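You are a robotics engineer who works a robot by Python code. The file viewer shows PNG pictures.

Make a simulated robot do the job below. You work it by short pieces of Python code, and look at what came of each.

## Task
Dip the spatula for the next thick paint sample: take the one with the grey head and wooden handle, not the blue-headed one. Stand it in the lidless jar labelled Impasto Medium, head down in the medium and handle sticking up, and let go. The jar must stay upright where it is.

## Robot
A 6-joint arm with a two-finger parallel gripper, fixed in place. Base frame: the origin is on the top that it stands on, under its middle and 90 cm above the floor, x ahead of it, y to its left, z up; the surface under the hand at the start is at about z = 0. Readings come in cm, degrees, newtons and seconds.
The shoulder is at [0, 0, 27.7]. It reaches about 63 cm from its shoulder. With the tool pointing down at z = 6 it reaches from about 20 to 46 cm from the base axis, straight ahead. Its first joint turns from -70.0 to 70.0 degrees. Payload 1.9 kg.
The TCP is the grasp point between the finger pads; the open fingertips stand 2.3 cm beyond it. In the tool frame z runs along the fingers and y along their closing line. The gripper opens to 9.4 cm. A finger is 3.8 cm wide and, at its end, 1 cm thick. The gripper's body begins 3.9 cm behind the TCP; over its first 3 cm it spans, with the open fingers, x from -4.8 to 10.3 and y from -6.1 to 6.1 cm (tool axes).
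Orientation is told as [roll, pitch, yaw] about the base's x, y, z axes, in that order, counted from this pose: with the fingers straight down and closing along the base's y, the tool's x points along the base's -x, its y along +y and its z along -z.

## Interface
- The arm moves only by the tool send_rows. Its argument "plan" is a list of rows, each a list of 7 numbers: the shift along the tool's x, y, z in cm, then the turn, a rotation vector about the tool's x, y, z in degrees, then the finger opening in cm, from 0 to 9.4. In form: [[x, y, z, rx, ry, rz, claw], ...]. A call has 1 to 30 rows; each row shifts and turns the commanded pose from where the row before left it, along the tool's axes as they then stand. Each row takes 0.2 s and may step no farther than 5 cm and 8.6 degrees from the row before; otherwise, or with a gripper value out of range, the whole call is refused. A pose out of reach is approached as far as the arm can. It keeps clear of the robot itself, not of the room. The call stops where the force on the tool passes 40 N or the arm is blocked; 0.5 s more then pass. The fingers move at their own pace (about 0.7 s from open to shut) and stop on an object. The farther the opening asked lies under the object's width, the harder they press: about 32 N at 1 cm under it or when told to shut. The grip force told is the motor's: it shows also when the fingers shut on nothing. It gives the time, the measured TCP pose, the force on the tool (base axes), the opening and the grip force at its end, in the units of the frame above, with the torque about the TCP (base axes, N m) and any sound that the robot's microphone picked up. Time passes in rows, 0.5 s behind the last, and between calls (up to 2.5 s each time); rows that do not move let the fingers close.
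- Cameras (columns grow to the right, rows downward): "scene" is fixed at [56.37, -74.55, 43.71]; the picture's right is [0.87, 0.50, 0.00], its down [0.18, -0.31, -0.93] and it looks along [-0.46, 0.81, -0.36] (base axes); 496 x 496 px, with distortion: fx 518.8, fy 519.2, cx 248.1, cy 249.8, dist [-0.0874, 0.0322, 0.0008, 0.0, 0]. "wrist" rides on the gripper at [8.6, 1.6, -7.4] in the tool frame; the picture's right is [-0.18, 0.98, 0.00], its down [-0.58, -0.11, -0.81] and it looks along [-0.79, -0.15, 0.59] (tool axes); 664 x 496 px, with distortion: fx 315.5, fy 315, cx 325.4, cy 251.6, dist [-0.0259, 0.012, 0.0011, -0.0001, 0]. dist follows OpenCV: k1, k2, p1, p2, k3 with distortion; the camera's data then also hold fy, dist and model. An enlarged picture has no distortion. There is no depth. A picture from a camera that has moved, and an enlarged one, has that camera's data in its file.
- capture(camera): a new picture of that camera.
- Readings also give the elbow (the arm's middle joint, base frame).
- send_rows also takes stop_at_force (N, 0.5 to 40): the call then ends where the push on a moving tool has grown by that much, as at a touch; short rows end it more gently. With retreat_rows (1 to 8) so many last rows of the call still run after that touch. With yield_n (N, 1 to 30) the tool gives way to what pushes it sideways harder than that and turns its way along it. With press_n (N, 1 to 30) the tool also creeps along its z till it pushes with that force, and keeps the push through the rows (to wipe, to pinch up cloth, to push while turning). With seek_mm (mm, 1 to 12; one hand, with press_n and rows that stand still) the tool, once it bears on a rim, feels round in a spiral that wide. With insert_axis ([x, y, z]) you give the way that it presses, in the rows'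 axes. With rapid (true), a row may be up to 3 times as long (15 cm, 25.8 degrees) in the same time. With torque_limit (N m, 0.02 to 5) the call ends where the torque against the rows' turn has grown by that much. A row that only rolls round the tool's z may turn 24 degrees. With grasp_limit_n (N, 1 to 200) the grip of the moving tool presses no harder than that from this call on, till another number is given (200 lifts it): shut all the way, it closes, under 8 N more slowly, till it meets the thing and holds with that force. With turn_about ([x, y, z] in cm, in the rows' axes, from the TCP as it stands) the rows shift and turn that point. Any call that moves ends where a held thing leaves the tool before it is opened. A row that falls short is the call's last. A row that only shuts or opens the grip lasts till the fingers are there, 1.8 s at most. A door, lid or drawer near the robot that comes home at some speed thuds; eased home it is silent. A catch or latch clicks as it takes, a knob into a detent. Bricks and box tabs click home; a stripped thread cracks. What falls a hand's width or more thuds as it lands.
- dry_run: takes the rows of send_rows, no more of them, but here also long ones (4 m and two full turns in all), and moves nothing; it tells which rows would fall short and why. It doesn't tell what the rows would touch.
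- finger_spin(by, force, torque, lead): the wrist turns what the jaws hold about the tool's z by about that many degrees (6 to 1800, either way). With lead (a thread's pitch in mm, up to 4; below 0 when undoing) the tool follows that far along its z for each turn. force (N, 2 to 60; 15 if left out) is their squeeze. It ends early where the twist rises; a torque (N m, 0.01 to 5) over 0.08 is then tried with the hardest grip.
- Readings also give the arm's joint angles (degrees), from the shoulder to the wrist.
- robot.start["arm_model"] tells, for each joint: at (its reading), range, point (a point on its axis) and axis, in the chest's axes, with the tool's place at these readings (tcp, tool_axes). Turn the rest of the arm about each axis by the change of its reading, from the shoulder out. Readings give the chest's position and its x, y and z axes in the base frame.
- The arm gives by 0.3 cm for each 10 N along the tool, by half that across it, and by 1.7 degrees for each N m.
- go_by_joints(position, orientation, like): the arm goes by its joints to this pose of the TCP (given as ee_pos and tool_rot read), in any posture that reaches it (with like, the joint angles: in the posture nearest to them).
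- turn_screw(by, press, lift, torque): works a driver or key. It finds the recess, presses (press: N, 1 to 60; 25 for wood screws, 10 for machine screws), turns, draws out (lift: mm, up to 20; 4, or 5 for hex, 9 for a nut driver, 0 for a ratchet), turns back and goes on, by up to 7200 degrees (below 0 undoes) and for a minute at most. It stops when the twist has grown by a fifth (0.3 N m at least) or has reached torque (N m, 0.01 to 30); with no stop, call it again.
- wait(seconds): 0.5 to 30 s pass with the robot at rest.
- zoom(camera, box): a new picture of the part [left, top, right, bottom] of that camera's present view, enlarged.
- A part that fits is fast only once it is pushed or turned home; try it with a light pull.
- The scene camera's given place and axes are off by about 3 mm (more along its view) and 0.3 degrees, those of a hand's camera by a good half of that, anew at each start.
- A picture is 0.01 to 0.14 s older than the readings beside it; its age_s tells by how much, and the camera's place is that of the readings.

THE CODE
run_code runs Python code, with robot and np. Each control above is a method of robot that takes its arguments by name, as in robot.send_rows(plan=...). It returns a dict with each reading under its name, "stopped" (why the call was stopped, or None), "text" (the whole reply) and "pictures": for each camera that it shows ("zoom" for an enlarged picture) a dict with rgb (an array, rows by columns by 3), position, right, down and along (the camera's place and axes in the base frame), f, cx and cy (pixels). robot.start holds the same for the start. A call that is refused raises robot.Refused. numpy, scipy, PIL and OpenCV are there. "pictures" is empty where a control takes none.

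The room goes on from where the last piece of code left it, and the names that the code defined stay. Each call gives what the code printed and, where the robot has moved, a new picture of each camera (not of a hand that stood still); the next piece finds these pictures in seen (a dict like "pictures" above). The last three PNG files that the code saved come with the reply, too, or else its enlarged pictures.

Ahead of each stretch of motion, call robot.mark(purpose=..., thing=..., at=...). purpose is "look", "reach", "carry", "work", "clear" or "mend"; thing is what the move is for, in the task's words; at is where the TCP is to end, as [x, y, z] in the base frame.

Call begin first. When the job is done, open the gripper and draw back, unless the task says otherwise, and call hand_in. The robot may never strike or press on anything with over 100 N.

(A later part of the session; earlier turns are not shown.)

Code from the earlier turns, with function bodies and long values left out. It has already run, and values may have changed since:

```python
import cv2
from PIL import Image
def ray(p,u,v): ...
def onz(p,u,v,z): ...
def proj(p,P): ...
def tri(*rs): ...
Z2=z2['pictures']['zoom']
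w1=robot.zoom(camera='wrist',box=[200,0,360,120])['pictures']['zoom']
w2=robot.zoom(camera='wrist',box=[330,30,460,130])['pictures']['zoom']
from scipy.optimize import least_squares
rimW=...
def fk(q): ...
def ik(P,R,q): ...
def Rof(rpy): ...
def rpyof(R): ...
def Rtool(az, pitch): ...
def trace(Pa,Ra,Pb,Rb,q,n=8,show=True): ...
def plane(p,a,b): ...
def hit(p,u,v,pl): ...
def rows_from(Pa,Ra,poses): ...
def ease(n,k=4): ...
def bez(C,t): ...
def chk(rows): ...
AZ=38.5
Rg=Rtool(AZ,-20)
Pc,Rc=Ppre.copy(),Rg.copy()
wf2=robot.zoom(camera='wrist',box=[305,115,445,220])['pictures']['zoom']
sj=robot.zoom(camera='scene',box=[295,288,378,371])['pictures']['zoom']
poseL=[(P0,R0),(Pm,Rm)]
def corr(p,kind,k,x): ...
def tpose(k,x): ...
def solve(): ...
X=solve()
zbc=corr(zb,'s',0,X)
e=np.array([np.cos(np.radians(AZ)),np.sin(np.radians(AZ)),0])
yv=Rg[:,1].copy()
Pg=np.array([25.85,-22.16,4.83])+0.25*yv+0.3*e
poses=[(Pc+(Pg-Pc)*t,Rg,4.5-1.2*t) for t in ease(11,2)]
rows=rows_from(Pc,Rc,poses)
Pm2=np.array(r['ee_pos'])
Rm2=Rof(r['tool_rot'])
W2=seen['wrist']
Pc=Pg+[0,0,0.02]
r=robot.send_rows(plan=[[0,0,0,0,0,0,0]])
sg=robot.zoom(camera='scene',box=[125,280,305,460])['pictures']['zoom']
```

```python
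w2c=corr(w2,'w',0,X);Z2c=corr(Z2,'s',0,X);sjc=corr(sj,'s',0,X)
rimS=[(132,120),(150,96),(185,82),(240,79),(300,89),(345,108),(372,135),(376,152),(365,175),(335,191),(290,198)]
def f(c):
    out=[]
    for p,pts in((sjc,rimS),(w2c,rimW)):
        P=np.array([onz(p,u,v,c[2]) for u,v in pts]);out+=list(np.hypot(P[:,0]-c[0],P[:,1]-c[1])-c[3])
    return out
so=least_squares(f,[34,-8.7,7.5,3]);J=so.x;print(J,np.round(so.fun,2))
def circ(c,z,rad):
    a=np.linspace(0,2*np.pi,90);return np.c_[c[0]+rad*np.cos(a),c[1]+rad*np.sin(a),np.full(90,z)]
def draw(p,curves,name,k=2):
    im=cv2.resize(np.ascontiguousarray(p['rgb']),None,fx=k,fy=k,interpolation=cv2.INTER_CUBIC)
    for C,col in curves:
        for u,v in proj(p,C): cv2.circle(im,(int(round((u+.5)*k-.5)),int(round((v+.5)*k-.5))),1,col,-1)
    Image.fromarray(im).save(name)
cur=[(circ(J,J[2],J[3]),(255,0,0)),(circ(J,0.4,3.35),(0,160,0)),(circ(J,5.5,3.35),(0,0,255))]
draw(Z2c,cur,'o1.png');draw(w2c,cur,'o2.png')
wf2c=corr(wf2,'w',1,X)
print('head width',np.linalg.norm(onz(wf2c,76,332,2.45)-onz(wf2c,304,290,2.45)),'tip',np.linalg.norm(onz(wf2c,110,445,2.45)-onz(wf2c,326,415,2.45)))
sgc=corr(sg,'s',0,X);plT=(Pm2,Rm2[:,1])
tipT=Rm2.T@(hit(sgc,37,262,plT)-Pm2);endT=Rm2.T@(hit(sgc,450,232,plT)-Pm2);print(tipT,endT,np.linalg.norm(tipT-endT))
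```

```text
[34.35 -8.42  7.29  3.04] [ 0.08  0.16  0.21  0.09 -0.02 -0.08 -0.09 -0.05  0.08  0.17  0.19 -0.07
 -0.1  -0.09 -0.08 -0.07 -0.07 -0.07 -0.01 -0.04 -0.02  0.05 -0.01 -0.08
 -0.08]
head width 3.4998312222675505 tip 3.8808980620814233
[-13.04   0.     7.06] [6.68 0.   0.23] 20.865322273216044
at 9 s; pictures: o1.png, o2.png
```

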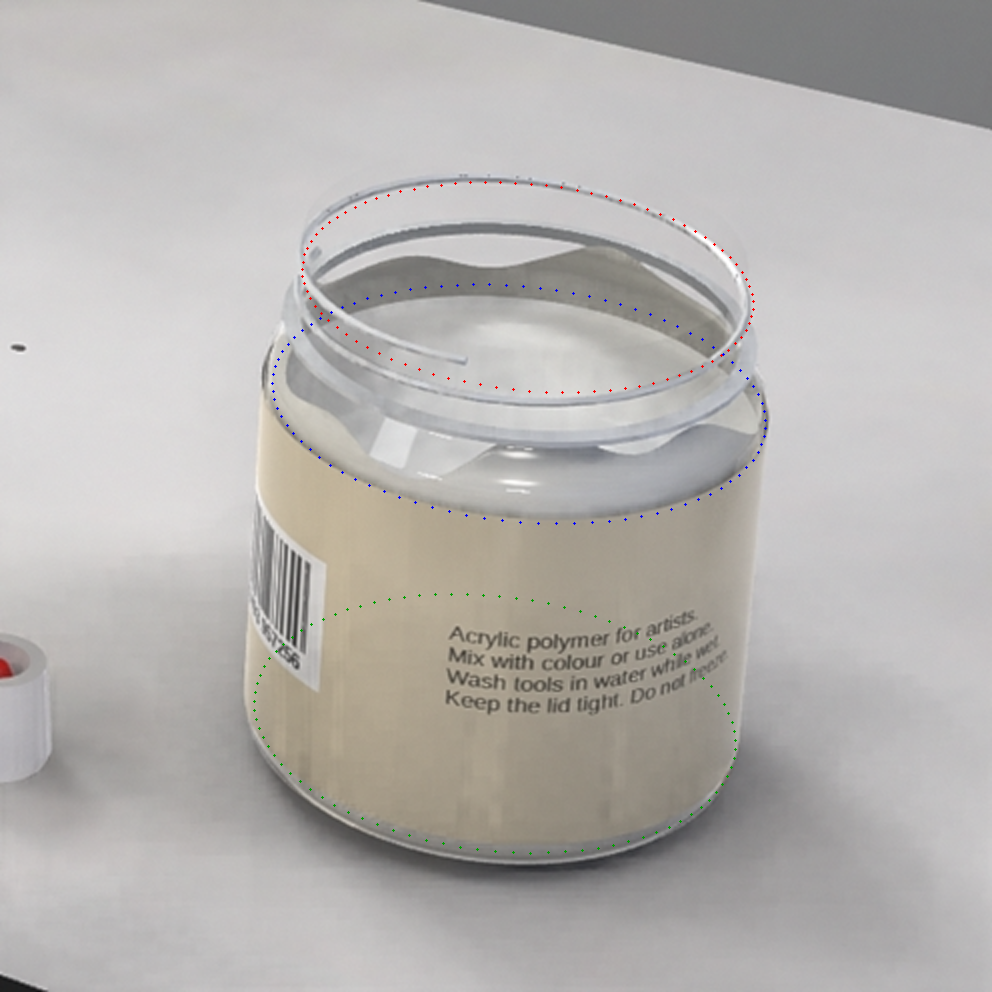

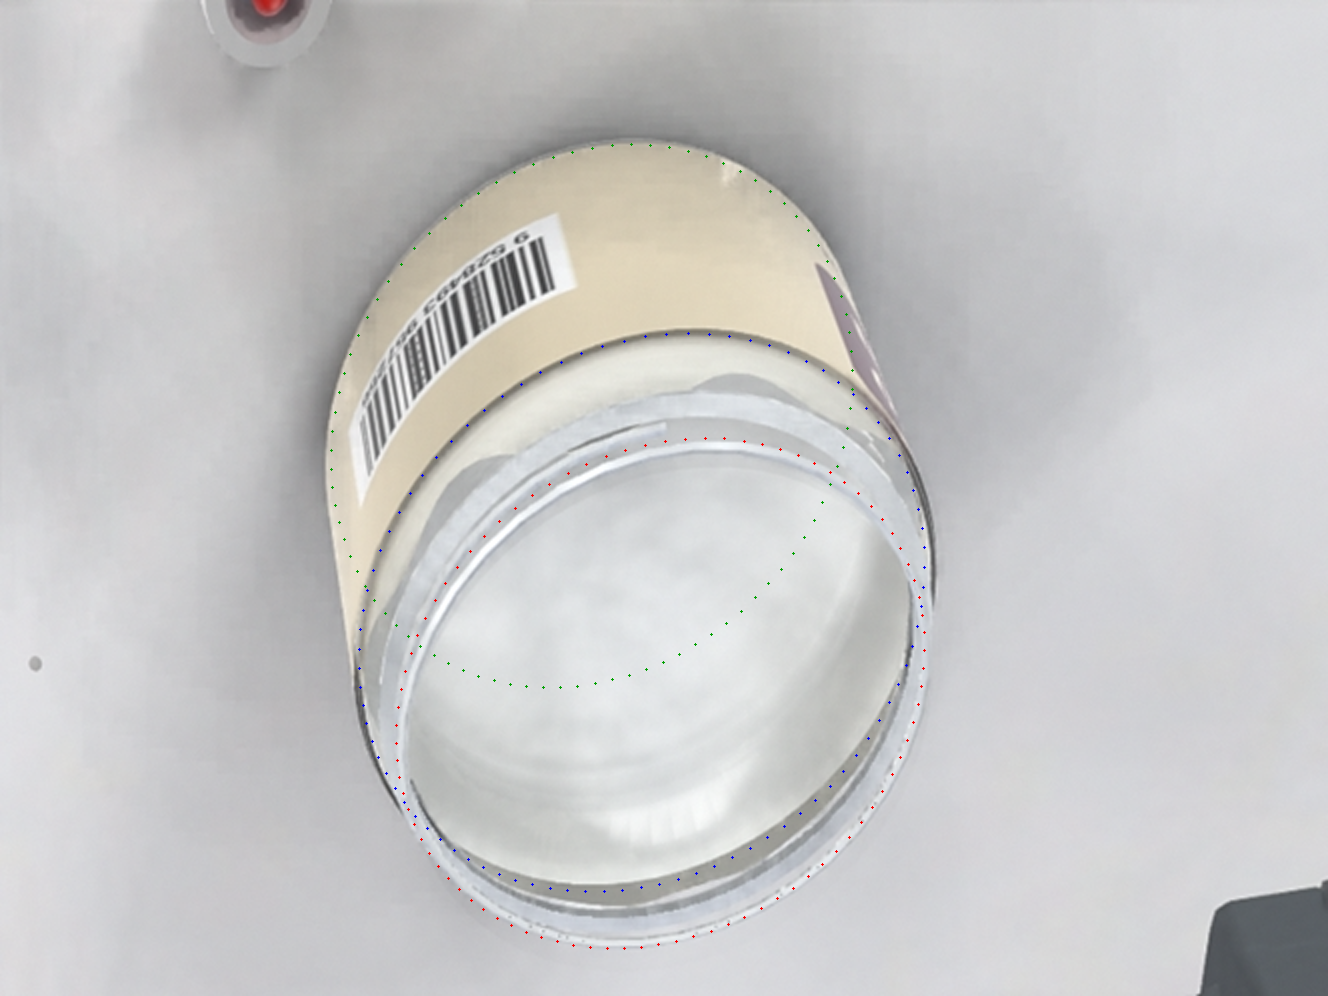

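```python
JC=np.array([J[0],J[1],0])
Rf=Rtool(AZ,63);tipF=JC+[0,0,10.0]-0.2*e
Pf=tipF-Rf@tipT;print(Pf,rpyof(Rf))
def sm(t): t=np.clip(t,0,1);return t*t*(3-2*t)
poses=[];q=np.array(r['joint angles'])
for t in ease(22,4):
    P=bez([Pc,Pc+[0,0,15],Pf+[-3,-4.5,3],Pf],t);R=Rtool(AZ,-20+83*sm((t-.04)/.96))
    poses.append((P,R,0));q,er=ik(P,R,q);tp=P+R@tipT
    print(P,tp,round(np.hypot(*(tp-JC)[:2]),1),q,round(er,2))
rows=rows_from(Pc,Rc,poses);chk(rows)
```

```text
[33.9  -8.78 24.82] [   0.    63.  -141.5]
[ 26.24 -22.17   5.35] [ 14.76 -31.3    3.17] 30.1 [ 31.07  62.06   0.    88.98 -41.99  46.71 123.08] 0.0
[ 26.26 -22.14   6.33] [ 14.78 -31.27   4.15] 30.1 [ 31.03  60.27   0.    89.65 -41.66  47.88 121.93] 0.0
[ 26.3  -22.05   7.76] [ 14.83 -31.18   5.53] 30.0 [ 30.95  57.64   0.    90.54 -40.98  49.55 120.1 ] 0.0
[ 26.4  -21.86   9.58] [ 14.97 -30.96   7.08] 29.7 [ 31.05  54.12   0.    91.7  -39.13  51.15 117.13] 0.0
[ 26.6  -21.49  11.75] [ 15.27 -30.5    8.56] 29.2 [ 31.5   49.73   0.    93.07 -35.39  52.35 112.59] 0.0
[ 26.86 -21.    13.77] [ 15.72 -29.86   9.61] 28.4 [ 32.28  45.48   0.    94.31 -30.21  52.98 107.17] 0.0
[ 27.18 -20.4   15.64] [ 16.36 -29.    10.28] 27.3 [ 33.36  41.5    0.    95.43 -23.73  53.34 100.93] 0.0
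[ 27.56 -19.7   17.36] [ 17.22 -27.93  10.64] 26.0 [ 34.71  37.91   0.    96.5  -16.18  53.71  93.95] 0.0
[ 27.98 -18.92  18.93] [ 18.29 -26.63  10.78] 24.3 [36.27 34.79  0.   97.6  -7.82 54.25 86.39] 0.0
[ 28.45 -18.07  20.34] [ 19.59 -25.12  10.77] 22.3 [37.94 32.21  0.   98.84  1.06 55.12 78.42] 0.0
[ 28.95 -17.16  21.59] [ 21.08 -23.42  10.68] 20.0 [ 39.59  30.21   0.   100.3   10.13  56.38  70.22] 0.0
[ 29.47 -16.22  22.67] [ 22.74 -21.57  10.59] 17.5 [ 41.11  28.79   0.   102.03  19.08  58.05  62.  ] 0.0
[ 30.02 -15.24  23.58] [ 24.5  -19.63  10.53] 14.9 [ 42.34  27.93   0.   103.99  27.6   60.1   53.93] 0.0
[ 30.58 -14.25  24.31] [ 26.3  -17.65  10.53] 12.2 [ 43.19  27.6    0.   106.11  35.47  62.46  46.19] 0.0
[ 31.15 -13.26  24.87] [ 28.07 -15.71  10.57] 9.6 [ 43.58  27.75   0.   108.29  42.54  64.98  38.95] 0.0
[ 31.72 -12.29  25.24] [ 29.74 -13.86  10.63] 7.1 [ 43.49  28.28   0.   110.38  48.72  67.48  32.39] 0.0
[ 32.29 -11.33  25.43] [ 31.24 -12.17  10.66] 4.9 [ 42.91  29.1    0.   112.26  53.99  69.7   26.67] 0.0
[ 32.85 -10.42  25.42] [ 32.51 -10.69  10.6 ] 2.9 [ 41.91  30.08   0.   113.84  58.42  71.36  22.02] 0.0
[33.28 -9.74 25.28] [33.34 -9.69 10.45] 1.6 [ 40.85  30.88   0.   114.83  61.42  72.04  19.2 ] 0.0
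[33.6  -9.24 25.09] [33.83 -9.06 10.26] 0.8 [ 39.92  31.44   0.   115.39  63.36  72.04  17.72] 0.0
[33.8  -8.93 24.92] [34.08 -8.71 10.1 ] 0.4 [ 39.25  31.78   0.   115.67  64.53  71.77  17.06] 0.0
[33.9  -8.78 24.82] [34.19 -8.55 10.  ] 0.2 [ 38.89  31.94   0.   115.79  65.07  71.54  16.83] 0.0
22 rows; max step 2.2 7.19
at 9 s; pictures: none, as the robot has not moved
```

```python
Pend=JC+[0,0,0.4]+0.3*e-Rtool(AZ,58)@tipT
robot.mark(purpose='carry',thing='grey-headed spatula into the Impasto Medium jar',at=Pend.tolist())
r=robot.send_rows(plan=rows);print(r['text'])
Pc,Rc=Pf.copy(),Rf.copy()
Pm3=np.array(r['ee_pos']);Rm3=Rof(r['tool_rot']);poseL.append((Pm3,Rm3))
wh=robot.zoom(camera='wrist',box=[230,150,430,300])['pictures']['zoom']
si=robot.zoom(camera='scene',box=[215,125,465,375])['pictures']['zoom']
sk=robot.zoom(camera='scene',box=[285,235,395,345])['pictures']['zoom']
```

```text
time: 13.8
ee_pos: [34.04, -8.64, 24.92]
tool_rot: [0.0, 62.8, -141.4]
force: [0.6, -0.5, -0.1]
wrist_torque: [-0.04, 0.0, 0.01]
width: 1.51
finger_force: 31.5
joint angles: [38.7, 32.0, 0.0, 115.2, 64.8, 71.3, 17.6]
elbow: [12.21, -9.73, 48.43]
joints allow a turn about the tool's z of: [150.0, -190.0]
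chest position: [0.03, -0.11, 27.65]
chest axes: [[1.0, 0.0, 0.0], [0.0, 1.0, 0.0], [0.0, 0.0, 1.0]]
at 14 s; pictures: scene, wrist, 033_zoom.png, 034_zoom.png, 035_zoom.png
```

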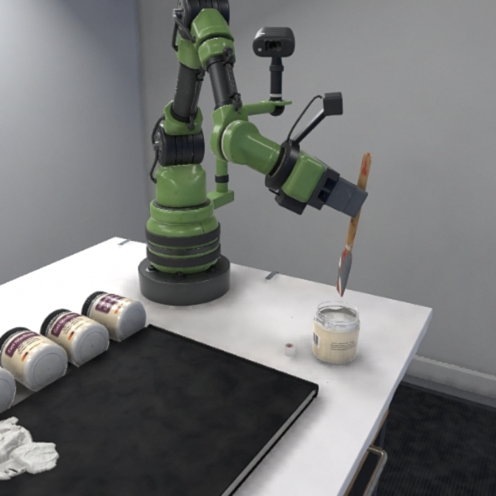

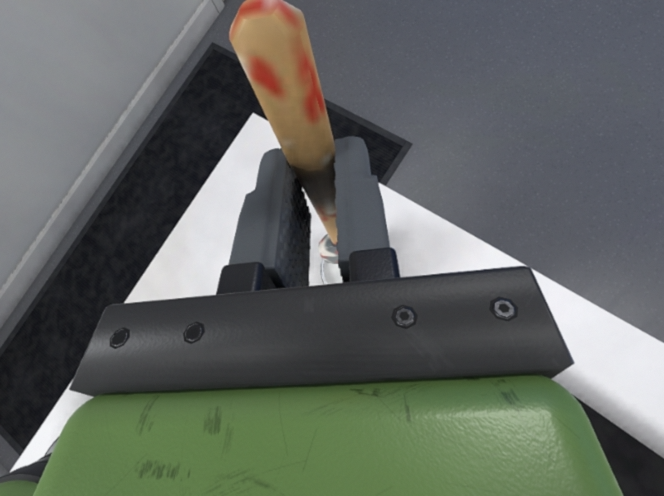

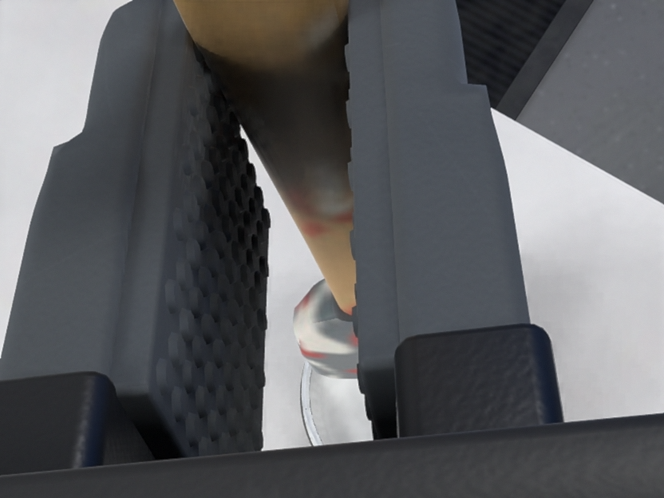

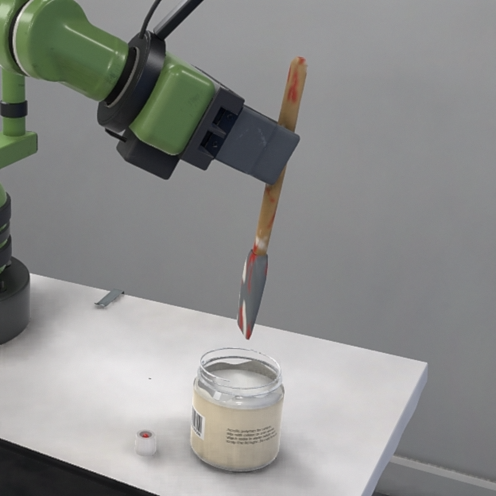

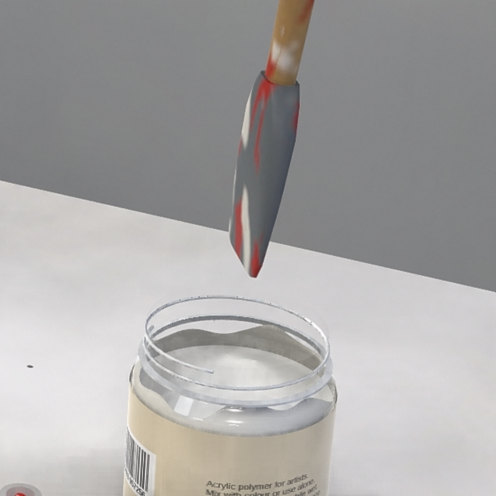

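```python
whc=corr(wh,'w',3,X);skc=corr(sk,'s',3,X);sic=corr(si,'s',3,X)
ax=(endT-tipT)/np.linalg.norm(endT-tipT)
def spat(P,R):
    L=[tipT+ax*t for t in np.linspace(0,20.87,40)]+[tipT+np.array([0,y,0]) for y in np.linspace(-1.75,1.75,15)]+[tipT+ax*t+np.array([0,y,0]) for t in np.linspace(0,5,12) for y in(-1.75,1.75)]
    return np.array([P+R@l for l in L])
cur=[(circ(J,J[2],J[3]),(255,0,0)),(spat(Pm3,Rm3),(0,200,0))]
draw(whc,cur,'o1.png');draw(skc,cur,'o2.png')
pl=(Pm3,Rm3[:,1])
print('tip',hit(skc,243,259,pl),Pm3+Rm3@tipT,'end',hit(sic,300,57,pl),Pm3+Rm3@endT)
for uv in((303,375),(302,405),(313,443)):
    p=onz(whc,*uv,J[2]);print(p,np.hypot(*(p-JC)[:2]))
```

```text
tip [34.32 -8.42 10.26] [34.29 -8.44 10.1 ] end [36.33 -6.81 30.81] [36.59 -6.61 30.75]
[33.01 -5.91  7.29] 2.8512440694961114
[32.29 -6.35  7.29] 2.91731553365802
[31.59 -7.2   7.29] 3.0208569724631484
at 14 s; pictures: o1.png, o2.png
```

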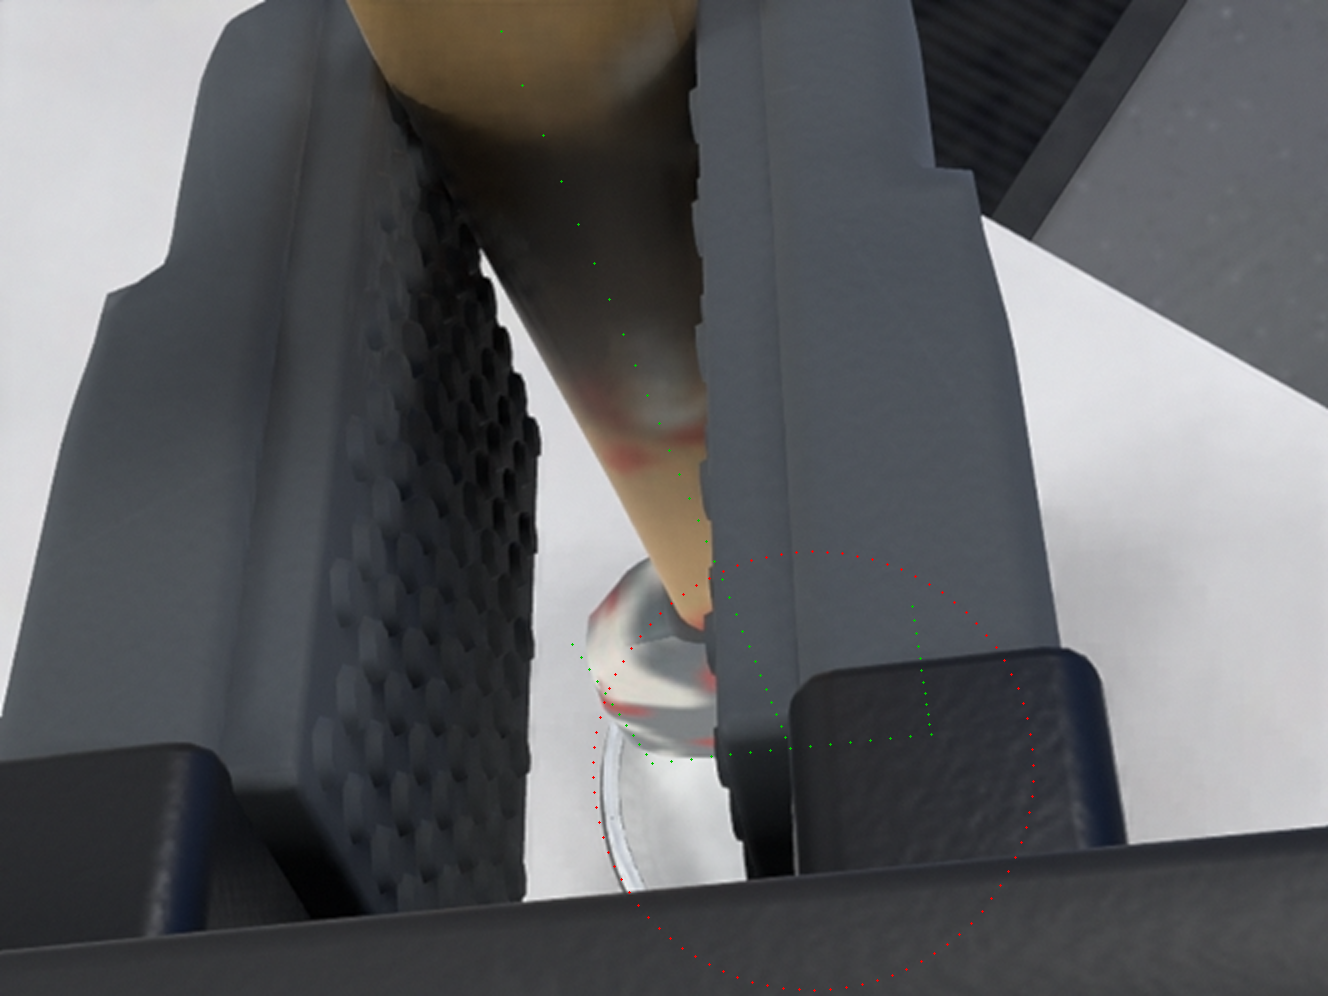

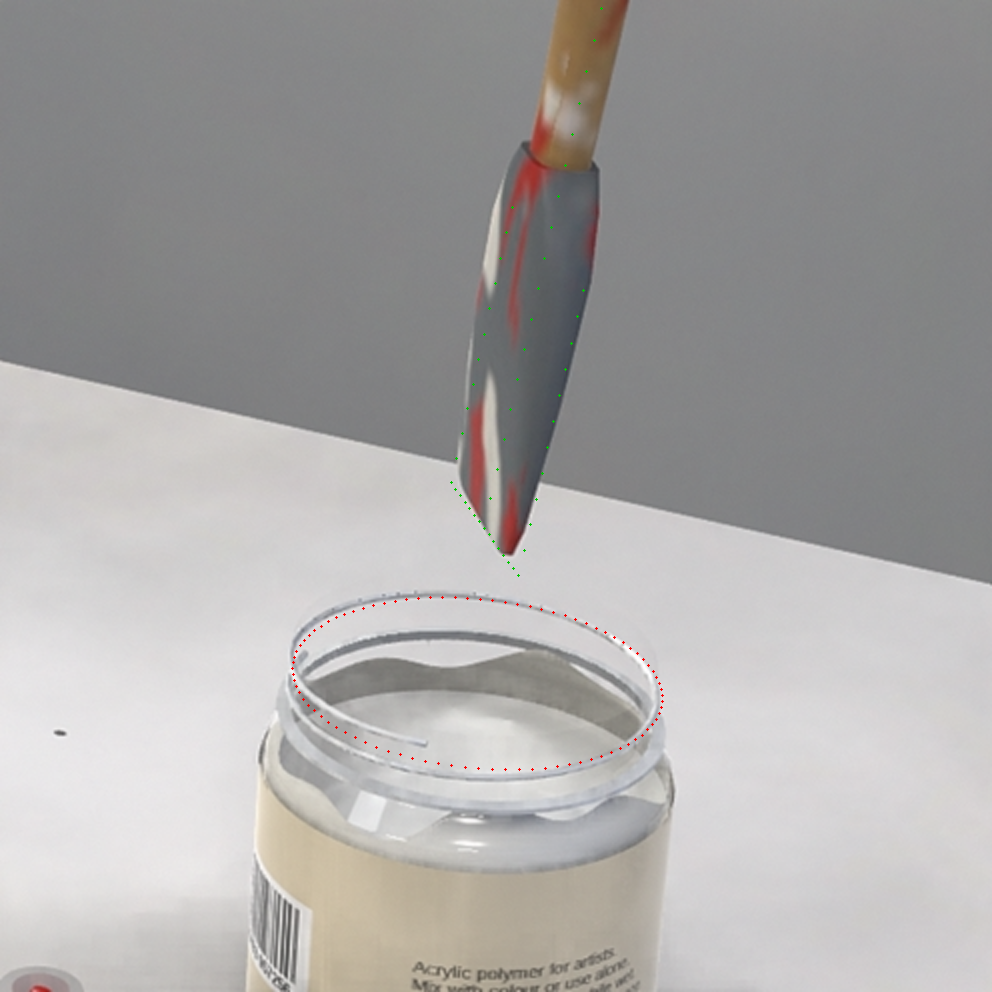

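```python
Re=Rtool(AZ,58);Pend=JC+[0,0,0.4]+0.1*e-Re@tipT
robot.mark(purpose='carry',thing='grey-headed spatula into the Impasto Medium jar',at=Pend.tolist())
v=np.array([.25,.4]+[.49]*15+[.42,.34,.26,.18,.12,.1,.1,.08]);ts=np.cumsum(v)/v.sum()
poses=[(Pc+(Pend-Pc)*t,Rtool(AZ,63-5*min(1,t/.5)),0) for t in ts]
print(np.array([[((P+R@tipT)-JC)@e,(P+R@tipT)[2]] for P,R,_ in poses]).T)
rows=rows_from(Pc,Rc,poses);chk(rows)
r=robot.send_rows(plan=rows,stop_at_force=3);print(r['text'])
Pm4=np.array(r['ee_pos']);Rm4=Rof(r['tool_rot']);print('tip',Pm4+Rm4@tipT)
si=robot.zoom(camera='scene',box=[255,195,435,375])['pictures']['zoom']
sk=robot.zoom(camera='scene',box=[295,288,378,371])['pictures']['zoom']
```

```text
[[-0.23 -0.27 -0.32 -0.37 -0.42 -0.47 -0.52 -0.57 -0.62 -0.67 -0.65 -0.57
  -0.49 -0.41 -0.33 -0.25 -0.17 -0.1  -0.04  0.    0.03  0.05  0.07  0.09
   0.1 ]
 [ 9.75  9.35  8.85  8.36  7.87  7.38  6.89  6.41  5.92  5.44  4.95  4.46
   3.97  3.48  2.99  2.5   2.    1.58  1.24  0.98  0.8   0.68  0.58  0.48
   0.4 ]]
25 rows; max step 0.5 0.51
time: 19.5
ee_pos: [35.22, -7.74, 15.21]
tool_rot: [0.2, 58.1, -141.2]
force: [0.0, -0.4, 0.1]
wrist_torque: [0.02, 0.0, 0.01]
width: 1.51
finger_force: 32.1
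joint angles: [34.4, 49.2, 0.0, 114.1, 78.8, 64.0, 2.1]
elbow: [17.36, -11.94, 42.58]
joints allow a turn about the tool's z of: [170.0, -170.0]
chest position: [0.03, -0.11, 27.65]
chest axes: [[1.0, 0.0, 0.0], [0.0, 1.0, 0.0], [0.0, 0.0, 1.0]]
tip [34.54 -8.32  0.41]
at 19 s; pictures: scene, wrist, 038_zoom.png, 039_zoom.png
```

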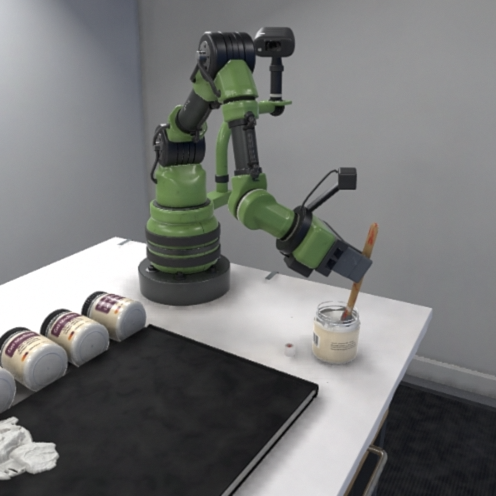

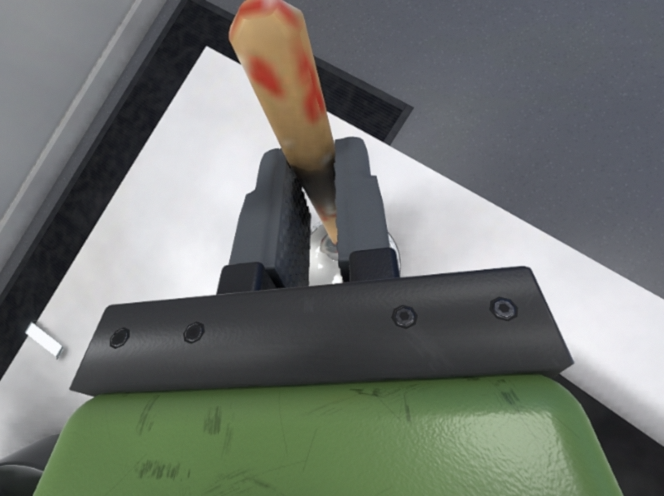

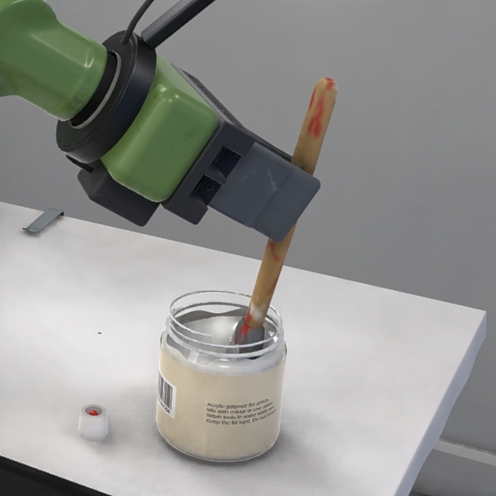

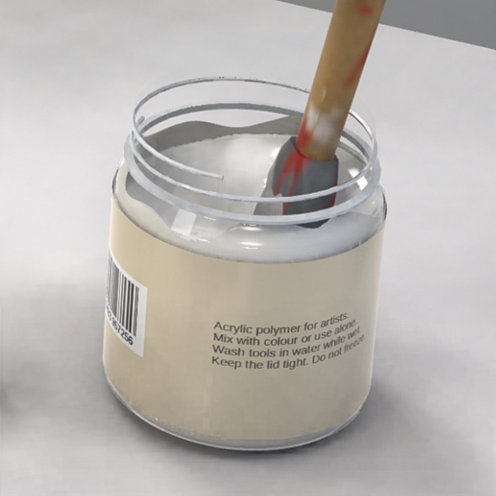

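```python
Pc,Rc=Pend.copy(),Re.copy()
Pout=Pc-Rc[:,2]*8+np.array([0,0,6.])
robot.mark(purpose='clear',thing='grey-headed spatula',at=Pout.tolist())
r=robot.send_rows(plan=[[0,0,0,0,0,0,6.0]]);print(r['text'])
si=robot.zoom(camera='scene',box=[255,195,435,375])['pictures']['zoom']
sk=robot.zoom(camera='scene',box=[295,288,378,371])['pictures']['zoom']
q=trace(Pc,Rc,Pout,Rc,np.array(r['joint angles']),4)
```

```text
time: 20.2
ee_pos: [35.21, -7.74, 15.21]
tool_rot: [0.2, 58.1, -141.2]
force: [0.1, -1.0, -0.1]
mean force: [-0.07, -0.29, -0.19]
wrist_torque: [-0.02, 0.0, -0.01]
width: 6.0
finger_force: 0.0
joint angles: [34.5, 49.2, 0.0, 114.2, 78.8, 64.0, 2.1]
elbow: [17.36, -11.94, 42.58]
joints allow a turn about the tool's z of: [170.0, -170.0]
chest position: [0.03, -0.11, 27.65]
chest axes: [[1.0, 0.0, 0.0], [0.0, 1.0, 0.0], [0.0, 0.0, 1.0]]
0.25 [ 37.7   43.21   0.   116.55  72.78  64.99   6.41] 0.0
0.5 [ 41.03  37.69   0.   117.62  66.19  66.78  11.11] 0.0
0.75 [ 44.43  32.49   0.   117.63  59.19  69.61  15.95] 0.0
1.0 [ 47.89  27.74   0.   116.59  52.06  73.62  20.48] 0.0
at 21 s; pictures: scene, wrist, 042_zoom.png, 043_zoom.png
```

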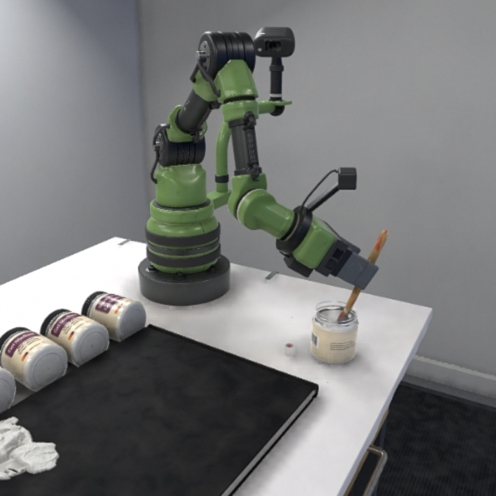

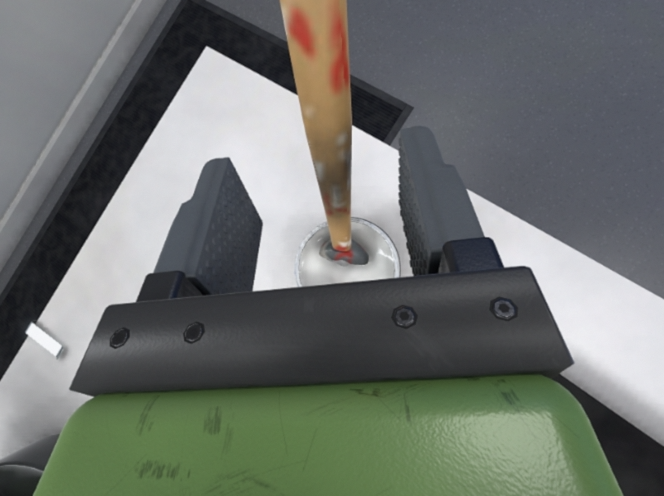

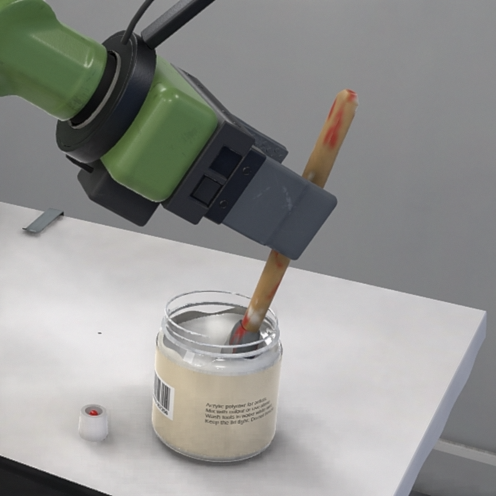

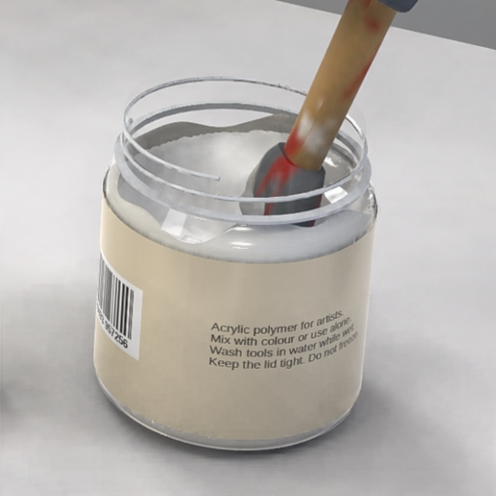

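```python
sk1=sk
poses=[(bez([Pc,Pc-Rc[:,2]*6,Pout],t),Rc,6+3.4*min(1,t*1.5)) for t in ease(10,3)]
rows=rows_from(Pc,Rc,poses);chk(rows)
wpre=robot.capture(camera='wrist')['pictures']['wrist']
dif=np.abs(wpre['rgb'][:280,200:480].astype(int)-seen['wrist']['rgb'][:280,200:480]).max(2)
print('changed px',(dif>40).sum())
r=robot.send_rows(plan=rows);print(r['text']);Pc=Pout.copy()
si=robot.zoom(camera='scene',box=[255,195,435,375])['pictures']['zoom']
sk=robot.zoom(camera='scene',box=[295,288,378,371])['pictures']['zoom']
```

```text
10 rows; max step 1.86 0.0
changed px 19649
time: 26.3
ee_pos: [29.79, -11.95, 25.38]
tool_rot: [0.5, 58.0, -141.1]
force: [-0.3, -0.4, 0.1]
wrist_torque: [0.02, -0.02, 0.0]
width: 9.24
finger_force: 0.2
joint angles: [48.1, 28.0, 0.0, 116.6, 52.2, 73.6, 19.9]
elbow: [9.38, -10.65, 48.96]
joints allow a turn about the tool's z of: [150.0, -190.0]
chest position: [0.03, -0.11, 27.65]
chest axes: [[1.0, 0.0, 0.0], [0.0, 1.0, 0.0], [0.0, 0.0, 1.0]]
at 27 s; pictures: scene, wrist, 047_zoom.png, 048_zoom.png
```

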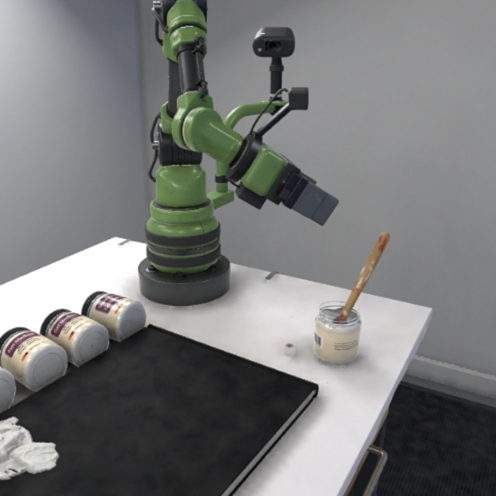

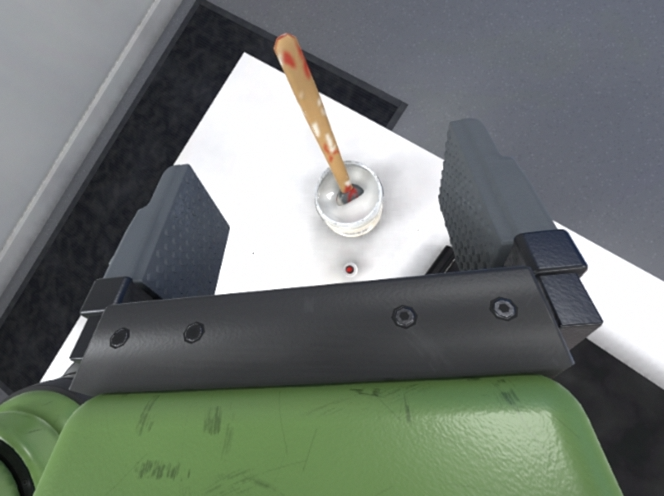

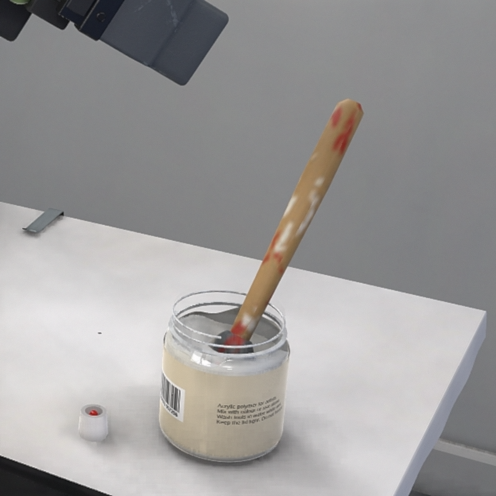

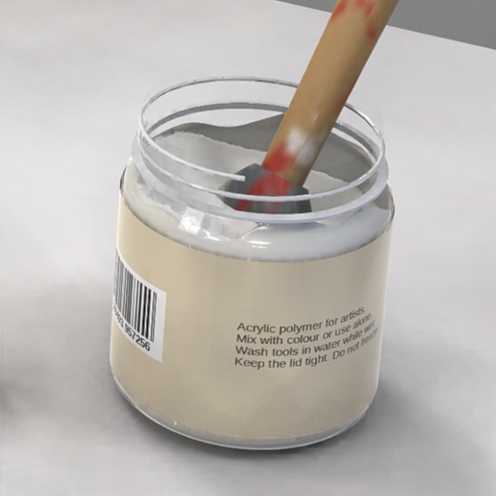

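```python
sk2=sk
ims=[];ws=[]
for i in range(3):
    zz=robot.zoom(camera='scene',box=[295,288,378,371]);ims.append(zz['pictures']['zoom'])
    ws.append(robot.zoom(camera='wrist',box=[190,25,490,250])['pictures']['zoom'])
    if i<2:
        rr=robot.wait(seconds=1.0);print(rr['text'])
Image.fromarray(np.hstack([p['rgb'] for p in ims])).save('o1.png')
Image.fromarray(np.hstack([p['rgb'][:,120:560] for p in ws])).save('o2.png')
```

```text
time: 31.1
ee_pos: [29.79, -11.96, 25.39]
tool_rot: [0.4, 58.1, -141.1]
force: [0.0, 0.7, 0.3]
mean force: [-0.02, -0.11, 0.23]
wrist_torque: [-0.01, -0.04, 0.03]
width: 9.24
finger_force: 0.1
joint angles: [48.1, 28.0, 0.0, 116.6, 52.2, 73.6, 19.8]
elbow: [9.38, -10.65, 48.96]
chest position: [0.03, -0.11, 27.65]
chest axes: [[1.0, 0.0, 0.0], [0.0, 1.0, 0.0], [0.0, 0.0, 1.0]]
time: 32.8
ee_pos: [29.79, -11.96, 25.39]
tool_rot: [0.4, 58.1, -141.1]
force: [0.2, 0.2, -0.7]
mean force: [-0.32, 0.29, 0.14]
wrist_torque: [0.02, -0.03, -0.02]
width: 9.24
finger_force: 0.1
joint angles: [48.1, 28.0, 0.0, 116.6, 52.2, 73.6, 19.8]
elbow: [9.38, -10.65, 48.96]
chest position: [0.03, -0.11, 27.65]
chest axes: [[1.0, 0.0, 0.0], [0.0, 1.0, 0.0], [0.0, 0.0, 1.0]]
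at 33 s; pictures: scene, wrist, o1.png, o2.png
```

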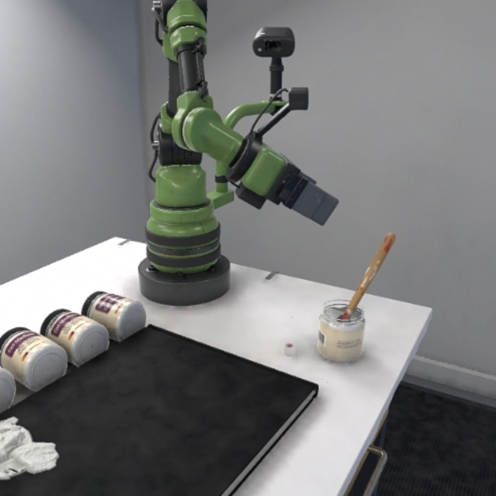

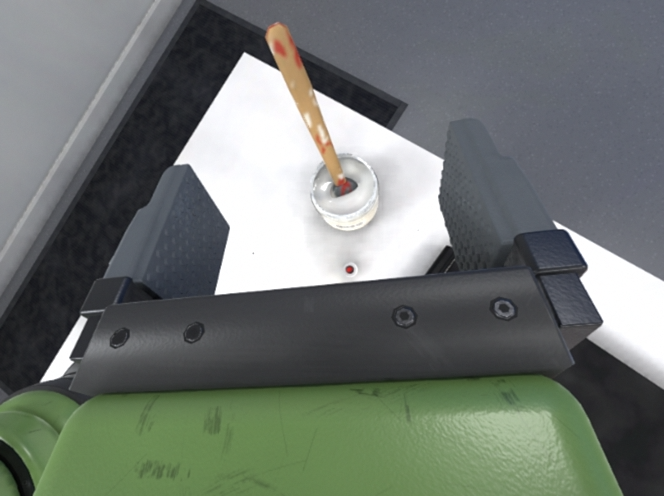

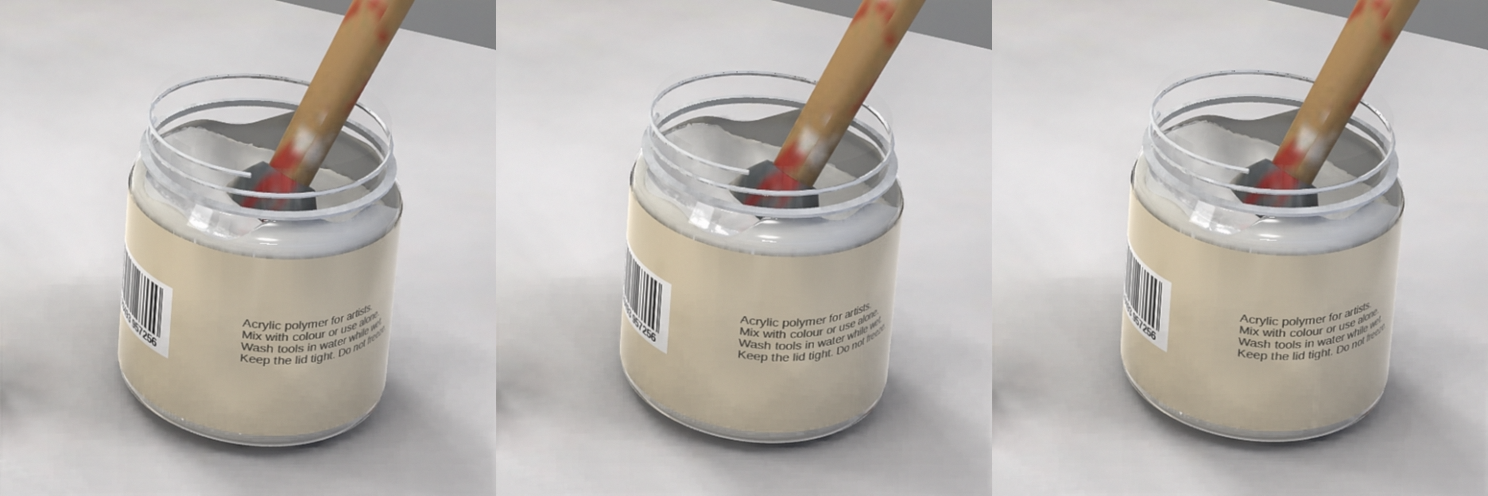

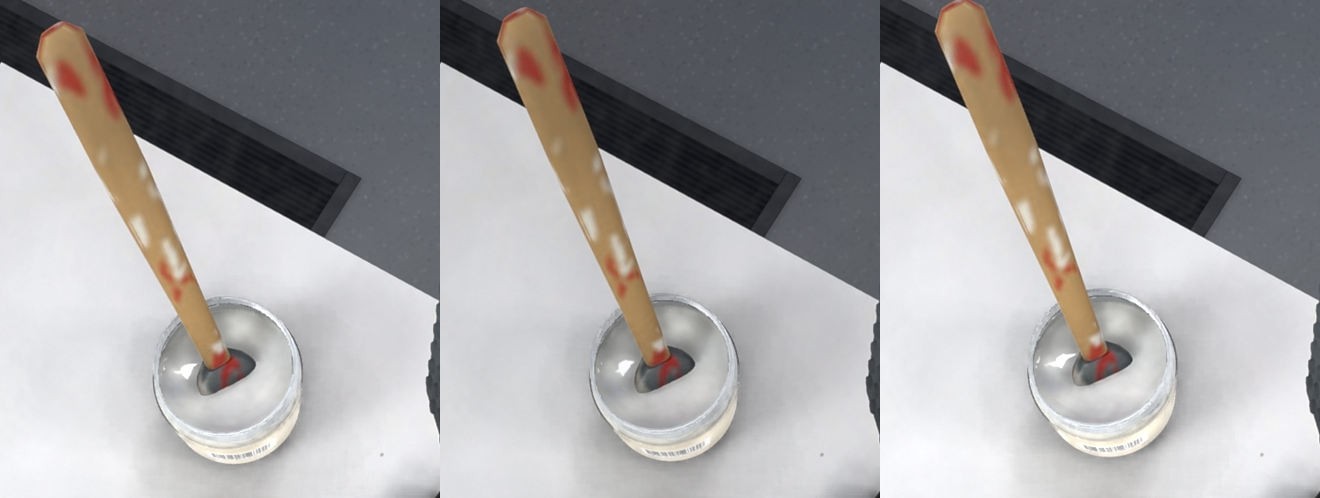

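```python
Pm5=np.array(rr['ee_pos']);Rm5=Rof(rr['tool_rot']);poseL.append((Pm5,Rm5))
wsc=corr(ws[2],'w',4,X);isc=corr(ims[2],'s',4,X);Sc=corr(seen['scene'],'s',4,X)
neck,er1=tri(ray(wsc,337,350),ray(isc,302,170));end,er2=tri(ray(wsc,198,12),ray(Sc,392,234))
A=(end-neck)/np.linalg.norm(end-neck);tip=end-A*20.8
Jn=onz(wsc,342,361,7.5);Js=onz(isc,254+29,139-8,7.29)-onz(isc,254,139,7.29)
print('neck',neck,er1,'end',end,er2,'len',np.linalg.norm(end-neck),'tip',tip)
print('lean',np.degrees(np.arccos(A[2])),'az',np.degrees(np.arctan2(A[1],A[0])))
print('jar',Jn,Jn-JC,Js,'tip off',(tip-Jn)[:2],'axis at rim',(tip+A*(7.6-tip[2])/A[2]-Jn)[:2])
az2=np.degrees(np.arctan2(A[1],A[0]));G=tip+A*15.5
q=trace(Pc,Rc,G,Rtool(az2,50),np.array(rr['joint angles']),3)
q=trace(G,Rtool(az2,50),np.array([Jn[0],Jn[1],16.5]),Rtool(az2,74),q,3)
```

```text
neck [35.26 -7.33  6.04] [0.01, 0.01] end [39.34 -1.24 18.08] [0.05, 0.05] len 14.099581214181677 tip [ 33.32 -10.22   0.32]
lean 31.325705291670584 az 56.17286547072688
jar [34.67 -8.13  7.5 ] [0.32 0.3  7.5 ] [ 0.48  0.77 -0.  ] tip off [-1.35 -2.09] axis at rim [1.12 1.59]
0.33 [ 39.5   35.55   0.   114.    57.06  67.6   17.79] 0.0
0.67 [ 31.69  44.16   0.   108.11  59.97  63.07  17.36] 0.0
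1.0 [24.61 53.38  0.   98.82 59.73 59.94 20.09] 0.0
0.33 [30.08 54.58  0.   99.83 58.64 70.39 10.46] 0.0
0.67 [35.16 56.52  0.   99.55 55.34 81.34  2.55] 0.0
1.0 [39.72 59.01  0.   98.21 50.69 92.62 -4.4 ] 0.0
at 33 s; pictures: none, as the robot has not moved
```

```python
AZ2=55.5
e2=np.array([np.cos(np.radians(AZ2)),np.sin(np.radians(AZ2)),0])
Rg2=Rtool(AZ2,36);Pg2=tip+A*15.8+0.35*e2-Rg2@np.array([0,0,0.6])
poses=[]
for t in ease(12,3):
    u=min(1,t/0.8)
    poses.append((bez([Pc,Pg2-Rg2[:,2]*8,Pg2],t),Rtool(AZ+(AZ2-AZ)*u,58+(36-58)*u),9.2-4.2*t))
rows=rows_from(Pc,Rc,poses);chk(rows)
robot.mark(purpose='mend',thing='grey-headed spatula, slid askew in the jar',at=Pg2.tolist())
r=robot.send_rows(plan=rows+[[0,0,0,0,0,0,3.5],[0,0,0,0,0,0,0]]);print(r['text'])
Pc,Rc=Pg2.copy(),Rg2.copy()
si=robot.zoom(camera='scene',box=[255,195,435,375])['pictures']['zoom']
sk=robot.zoom(camera='scene',box=[300,286,383,369])['pictures']['zoom']
wh=robot.zoom(camera='wrist',box=[230,150,430,300])['pictures']['zoom']
```

```text
12 rows; max step 1.85 3.86
time: 37.4
ee_pos: [37.92, -3.42, 14.22]
tool_rot: [0.1, 35.9, -124.5]
force: [-1.0, -0.3, 0.4]
mean force: [-0.52, -0.07, 0.25]
wrist_torque: [0.01, 0.05, 0.0]
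width: 1.59
finger_force: 31.6
joint angles: [19.5, 48.0, 0.0, 97.5, 47.0, 47.8, 43.9]
elbow: [19.47, -7.08, 43.21]
joints allow a turn about the tool's z of: [130.0, -210.0]
chest position: [0.03, -0.11, 27.65]
chest axes: [[1.0, 0.0, 0.0], [0.0, 1.0, 0.0], [0.0, 0.0, 1.0]]
at 38 s; pictures: scene, wrist, 060_zoom.png, 061_zoom.png, 062_zoom.png
```

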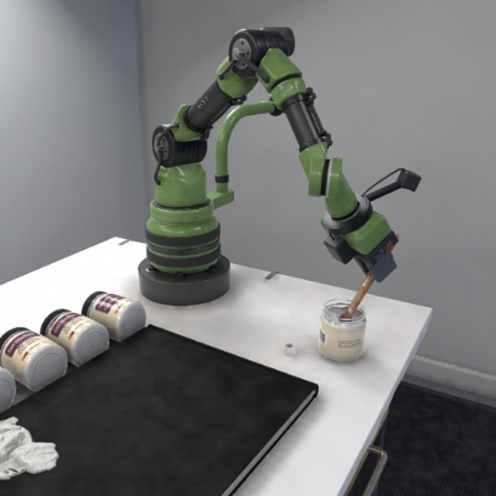

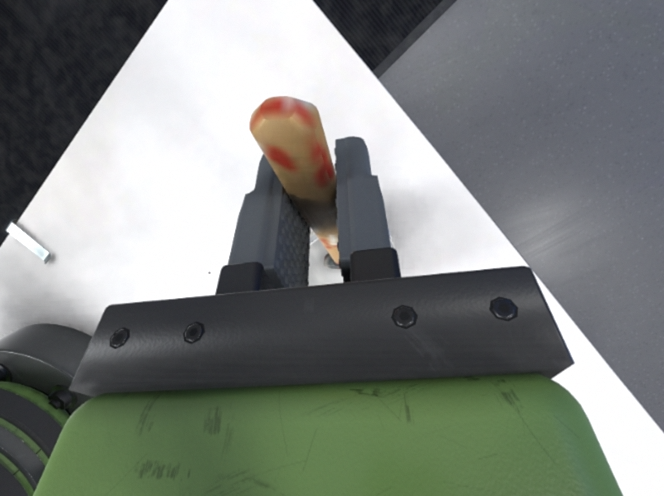

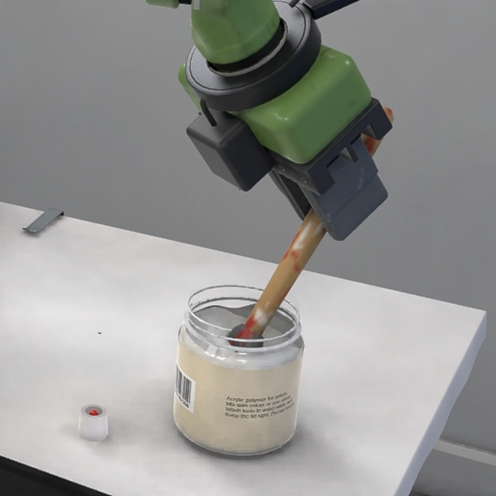

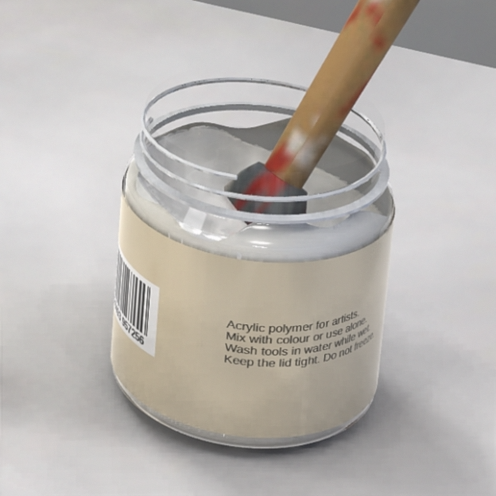

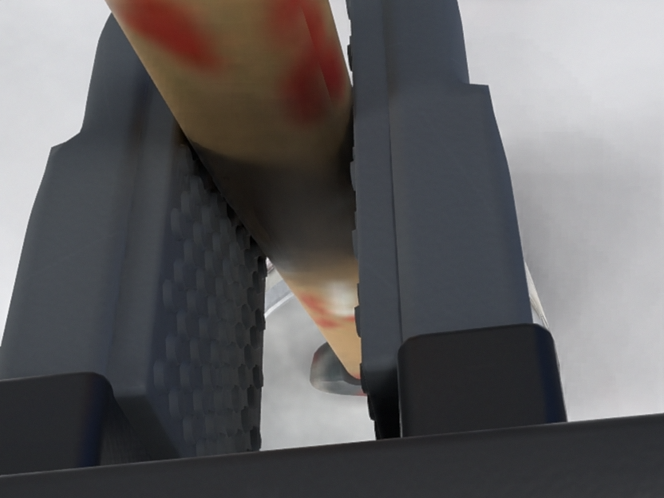

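```python
Pm6=np.array(r['ee_pos']);Rm6=Rof(r['tool_rot']);poseL.append((Pm6,Rm6))
zz=robot.zoom(camera='scene',box=[300,286,383,369]);sk6=zz['pictures']['zoom'];print(zz.get('time'),zz['text'][:200])
print('shift',cv2.phaseCorrelate(np.float32(sk['rgb'][260:400,110:380].mean(2)),np.float32(sk6['rgb'][260:400,110:380].mean(2))))
skc=corr(sk,'s',5,X);sic=corr(si,'s',5,X);whc=corr(wh,'w',5,X);Wc=corr(seen['wrist'],'w',5,X)
pl=(Pm6,Rm6[:,1])
neck=hit(skc,284,173,pl);end,er=tri(ray(Wc,283,106),ray(sic,388,107))
print('neck',neck,'neck tri',tri(ray(skc,284,173),ray(whc,368,366)),'end',end,er,Rm6.T@(end-Pm6),'mid',hit(skc,388,0,pl))
A=(end-neck)/np.linalg.norm(end-neck);tip=end-A*20.8
tipT=Rm6.T@(tip-Pm6);endT=Rm6.T@(end-Pm6);ax=(endT-tipT)/20.8
print('len',np.linalg.norm(end-neck),'tip',tip,tipT,'lean',np.degrees(np.arccos(A[2])))
# jar: bottom-front edge and side edges against the first picture
def jarpos(p,ul,ur,vm,ub,vb):
    c=onz(p,(ul+ur)/2,vm,5.5);b=onz(p,ub,vb,0.2);return c,b
c0,b0=jarpos(sjc,112,387,197,254,450);c1,b1=jarpos(skc,122,394,196,262,447)
print(c0,c1-c0,b1-b0)
Jn=JC+(b1-b0)
cur=[(circ(Jn,J[2],J[3]),(255,0,0)),(circ(Jn,0.4,3.35),(0,160,0)),(circ(Jn,5.5,3.35),(0,0,255)),(spat(Pm6,Rm6),(0,200,0))]
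draw(corr(sk6,'s',5,X),cur,'o1.png');draw(whc,cur,'o2.png')
```

```text
None 5.89 times; it has an f, cx and cy of its own
shift ((-0.0006466583014628213, -0.008243487065129784), 0.99023128968698)
neck [35.47 -7.    6.2 ] neck tri (array([35.33, -6.86,  6.14]), [0.09, 0.09]) end [40.06 -0.77 18.14] [0.05, 0.05] [ 5.05  0.27 -1.18] mid [37.07 -4.67 10.5 ]
len 14.231675026467505 tip [33.34 -9.88  0.69] [-14.35  -0.12   6.32] lean 32.971430286921155
[34.3  -8.38  5.5 ] [0.61 1.13 0.  ] [0.6  1.09 0.  ]
at 38 s; pictures: o1.png, o2.png
```

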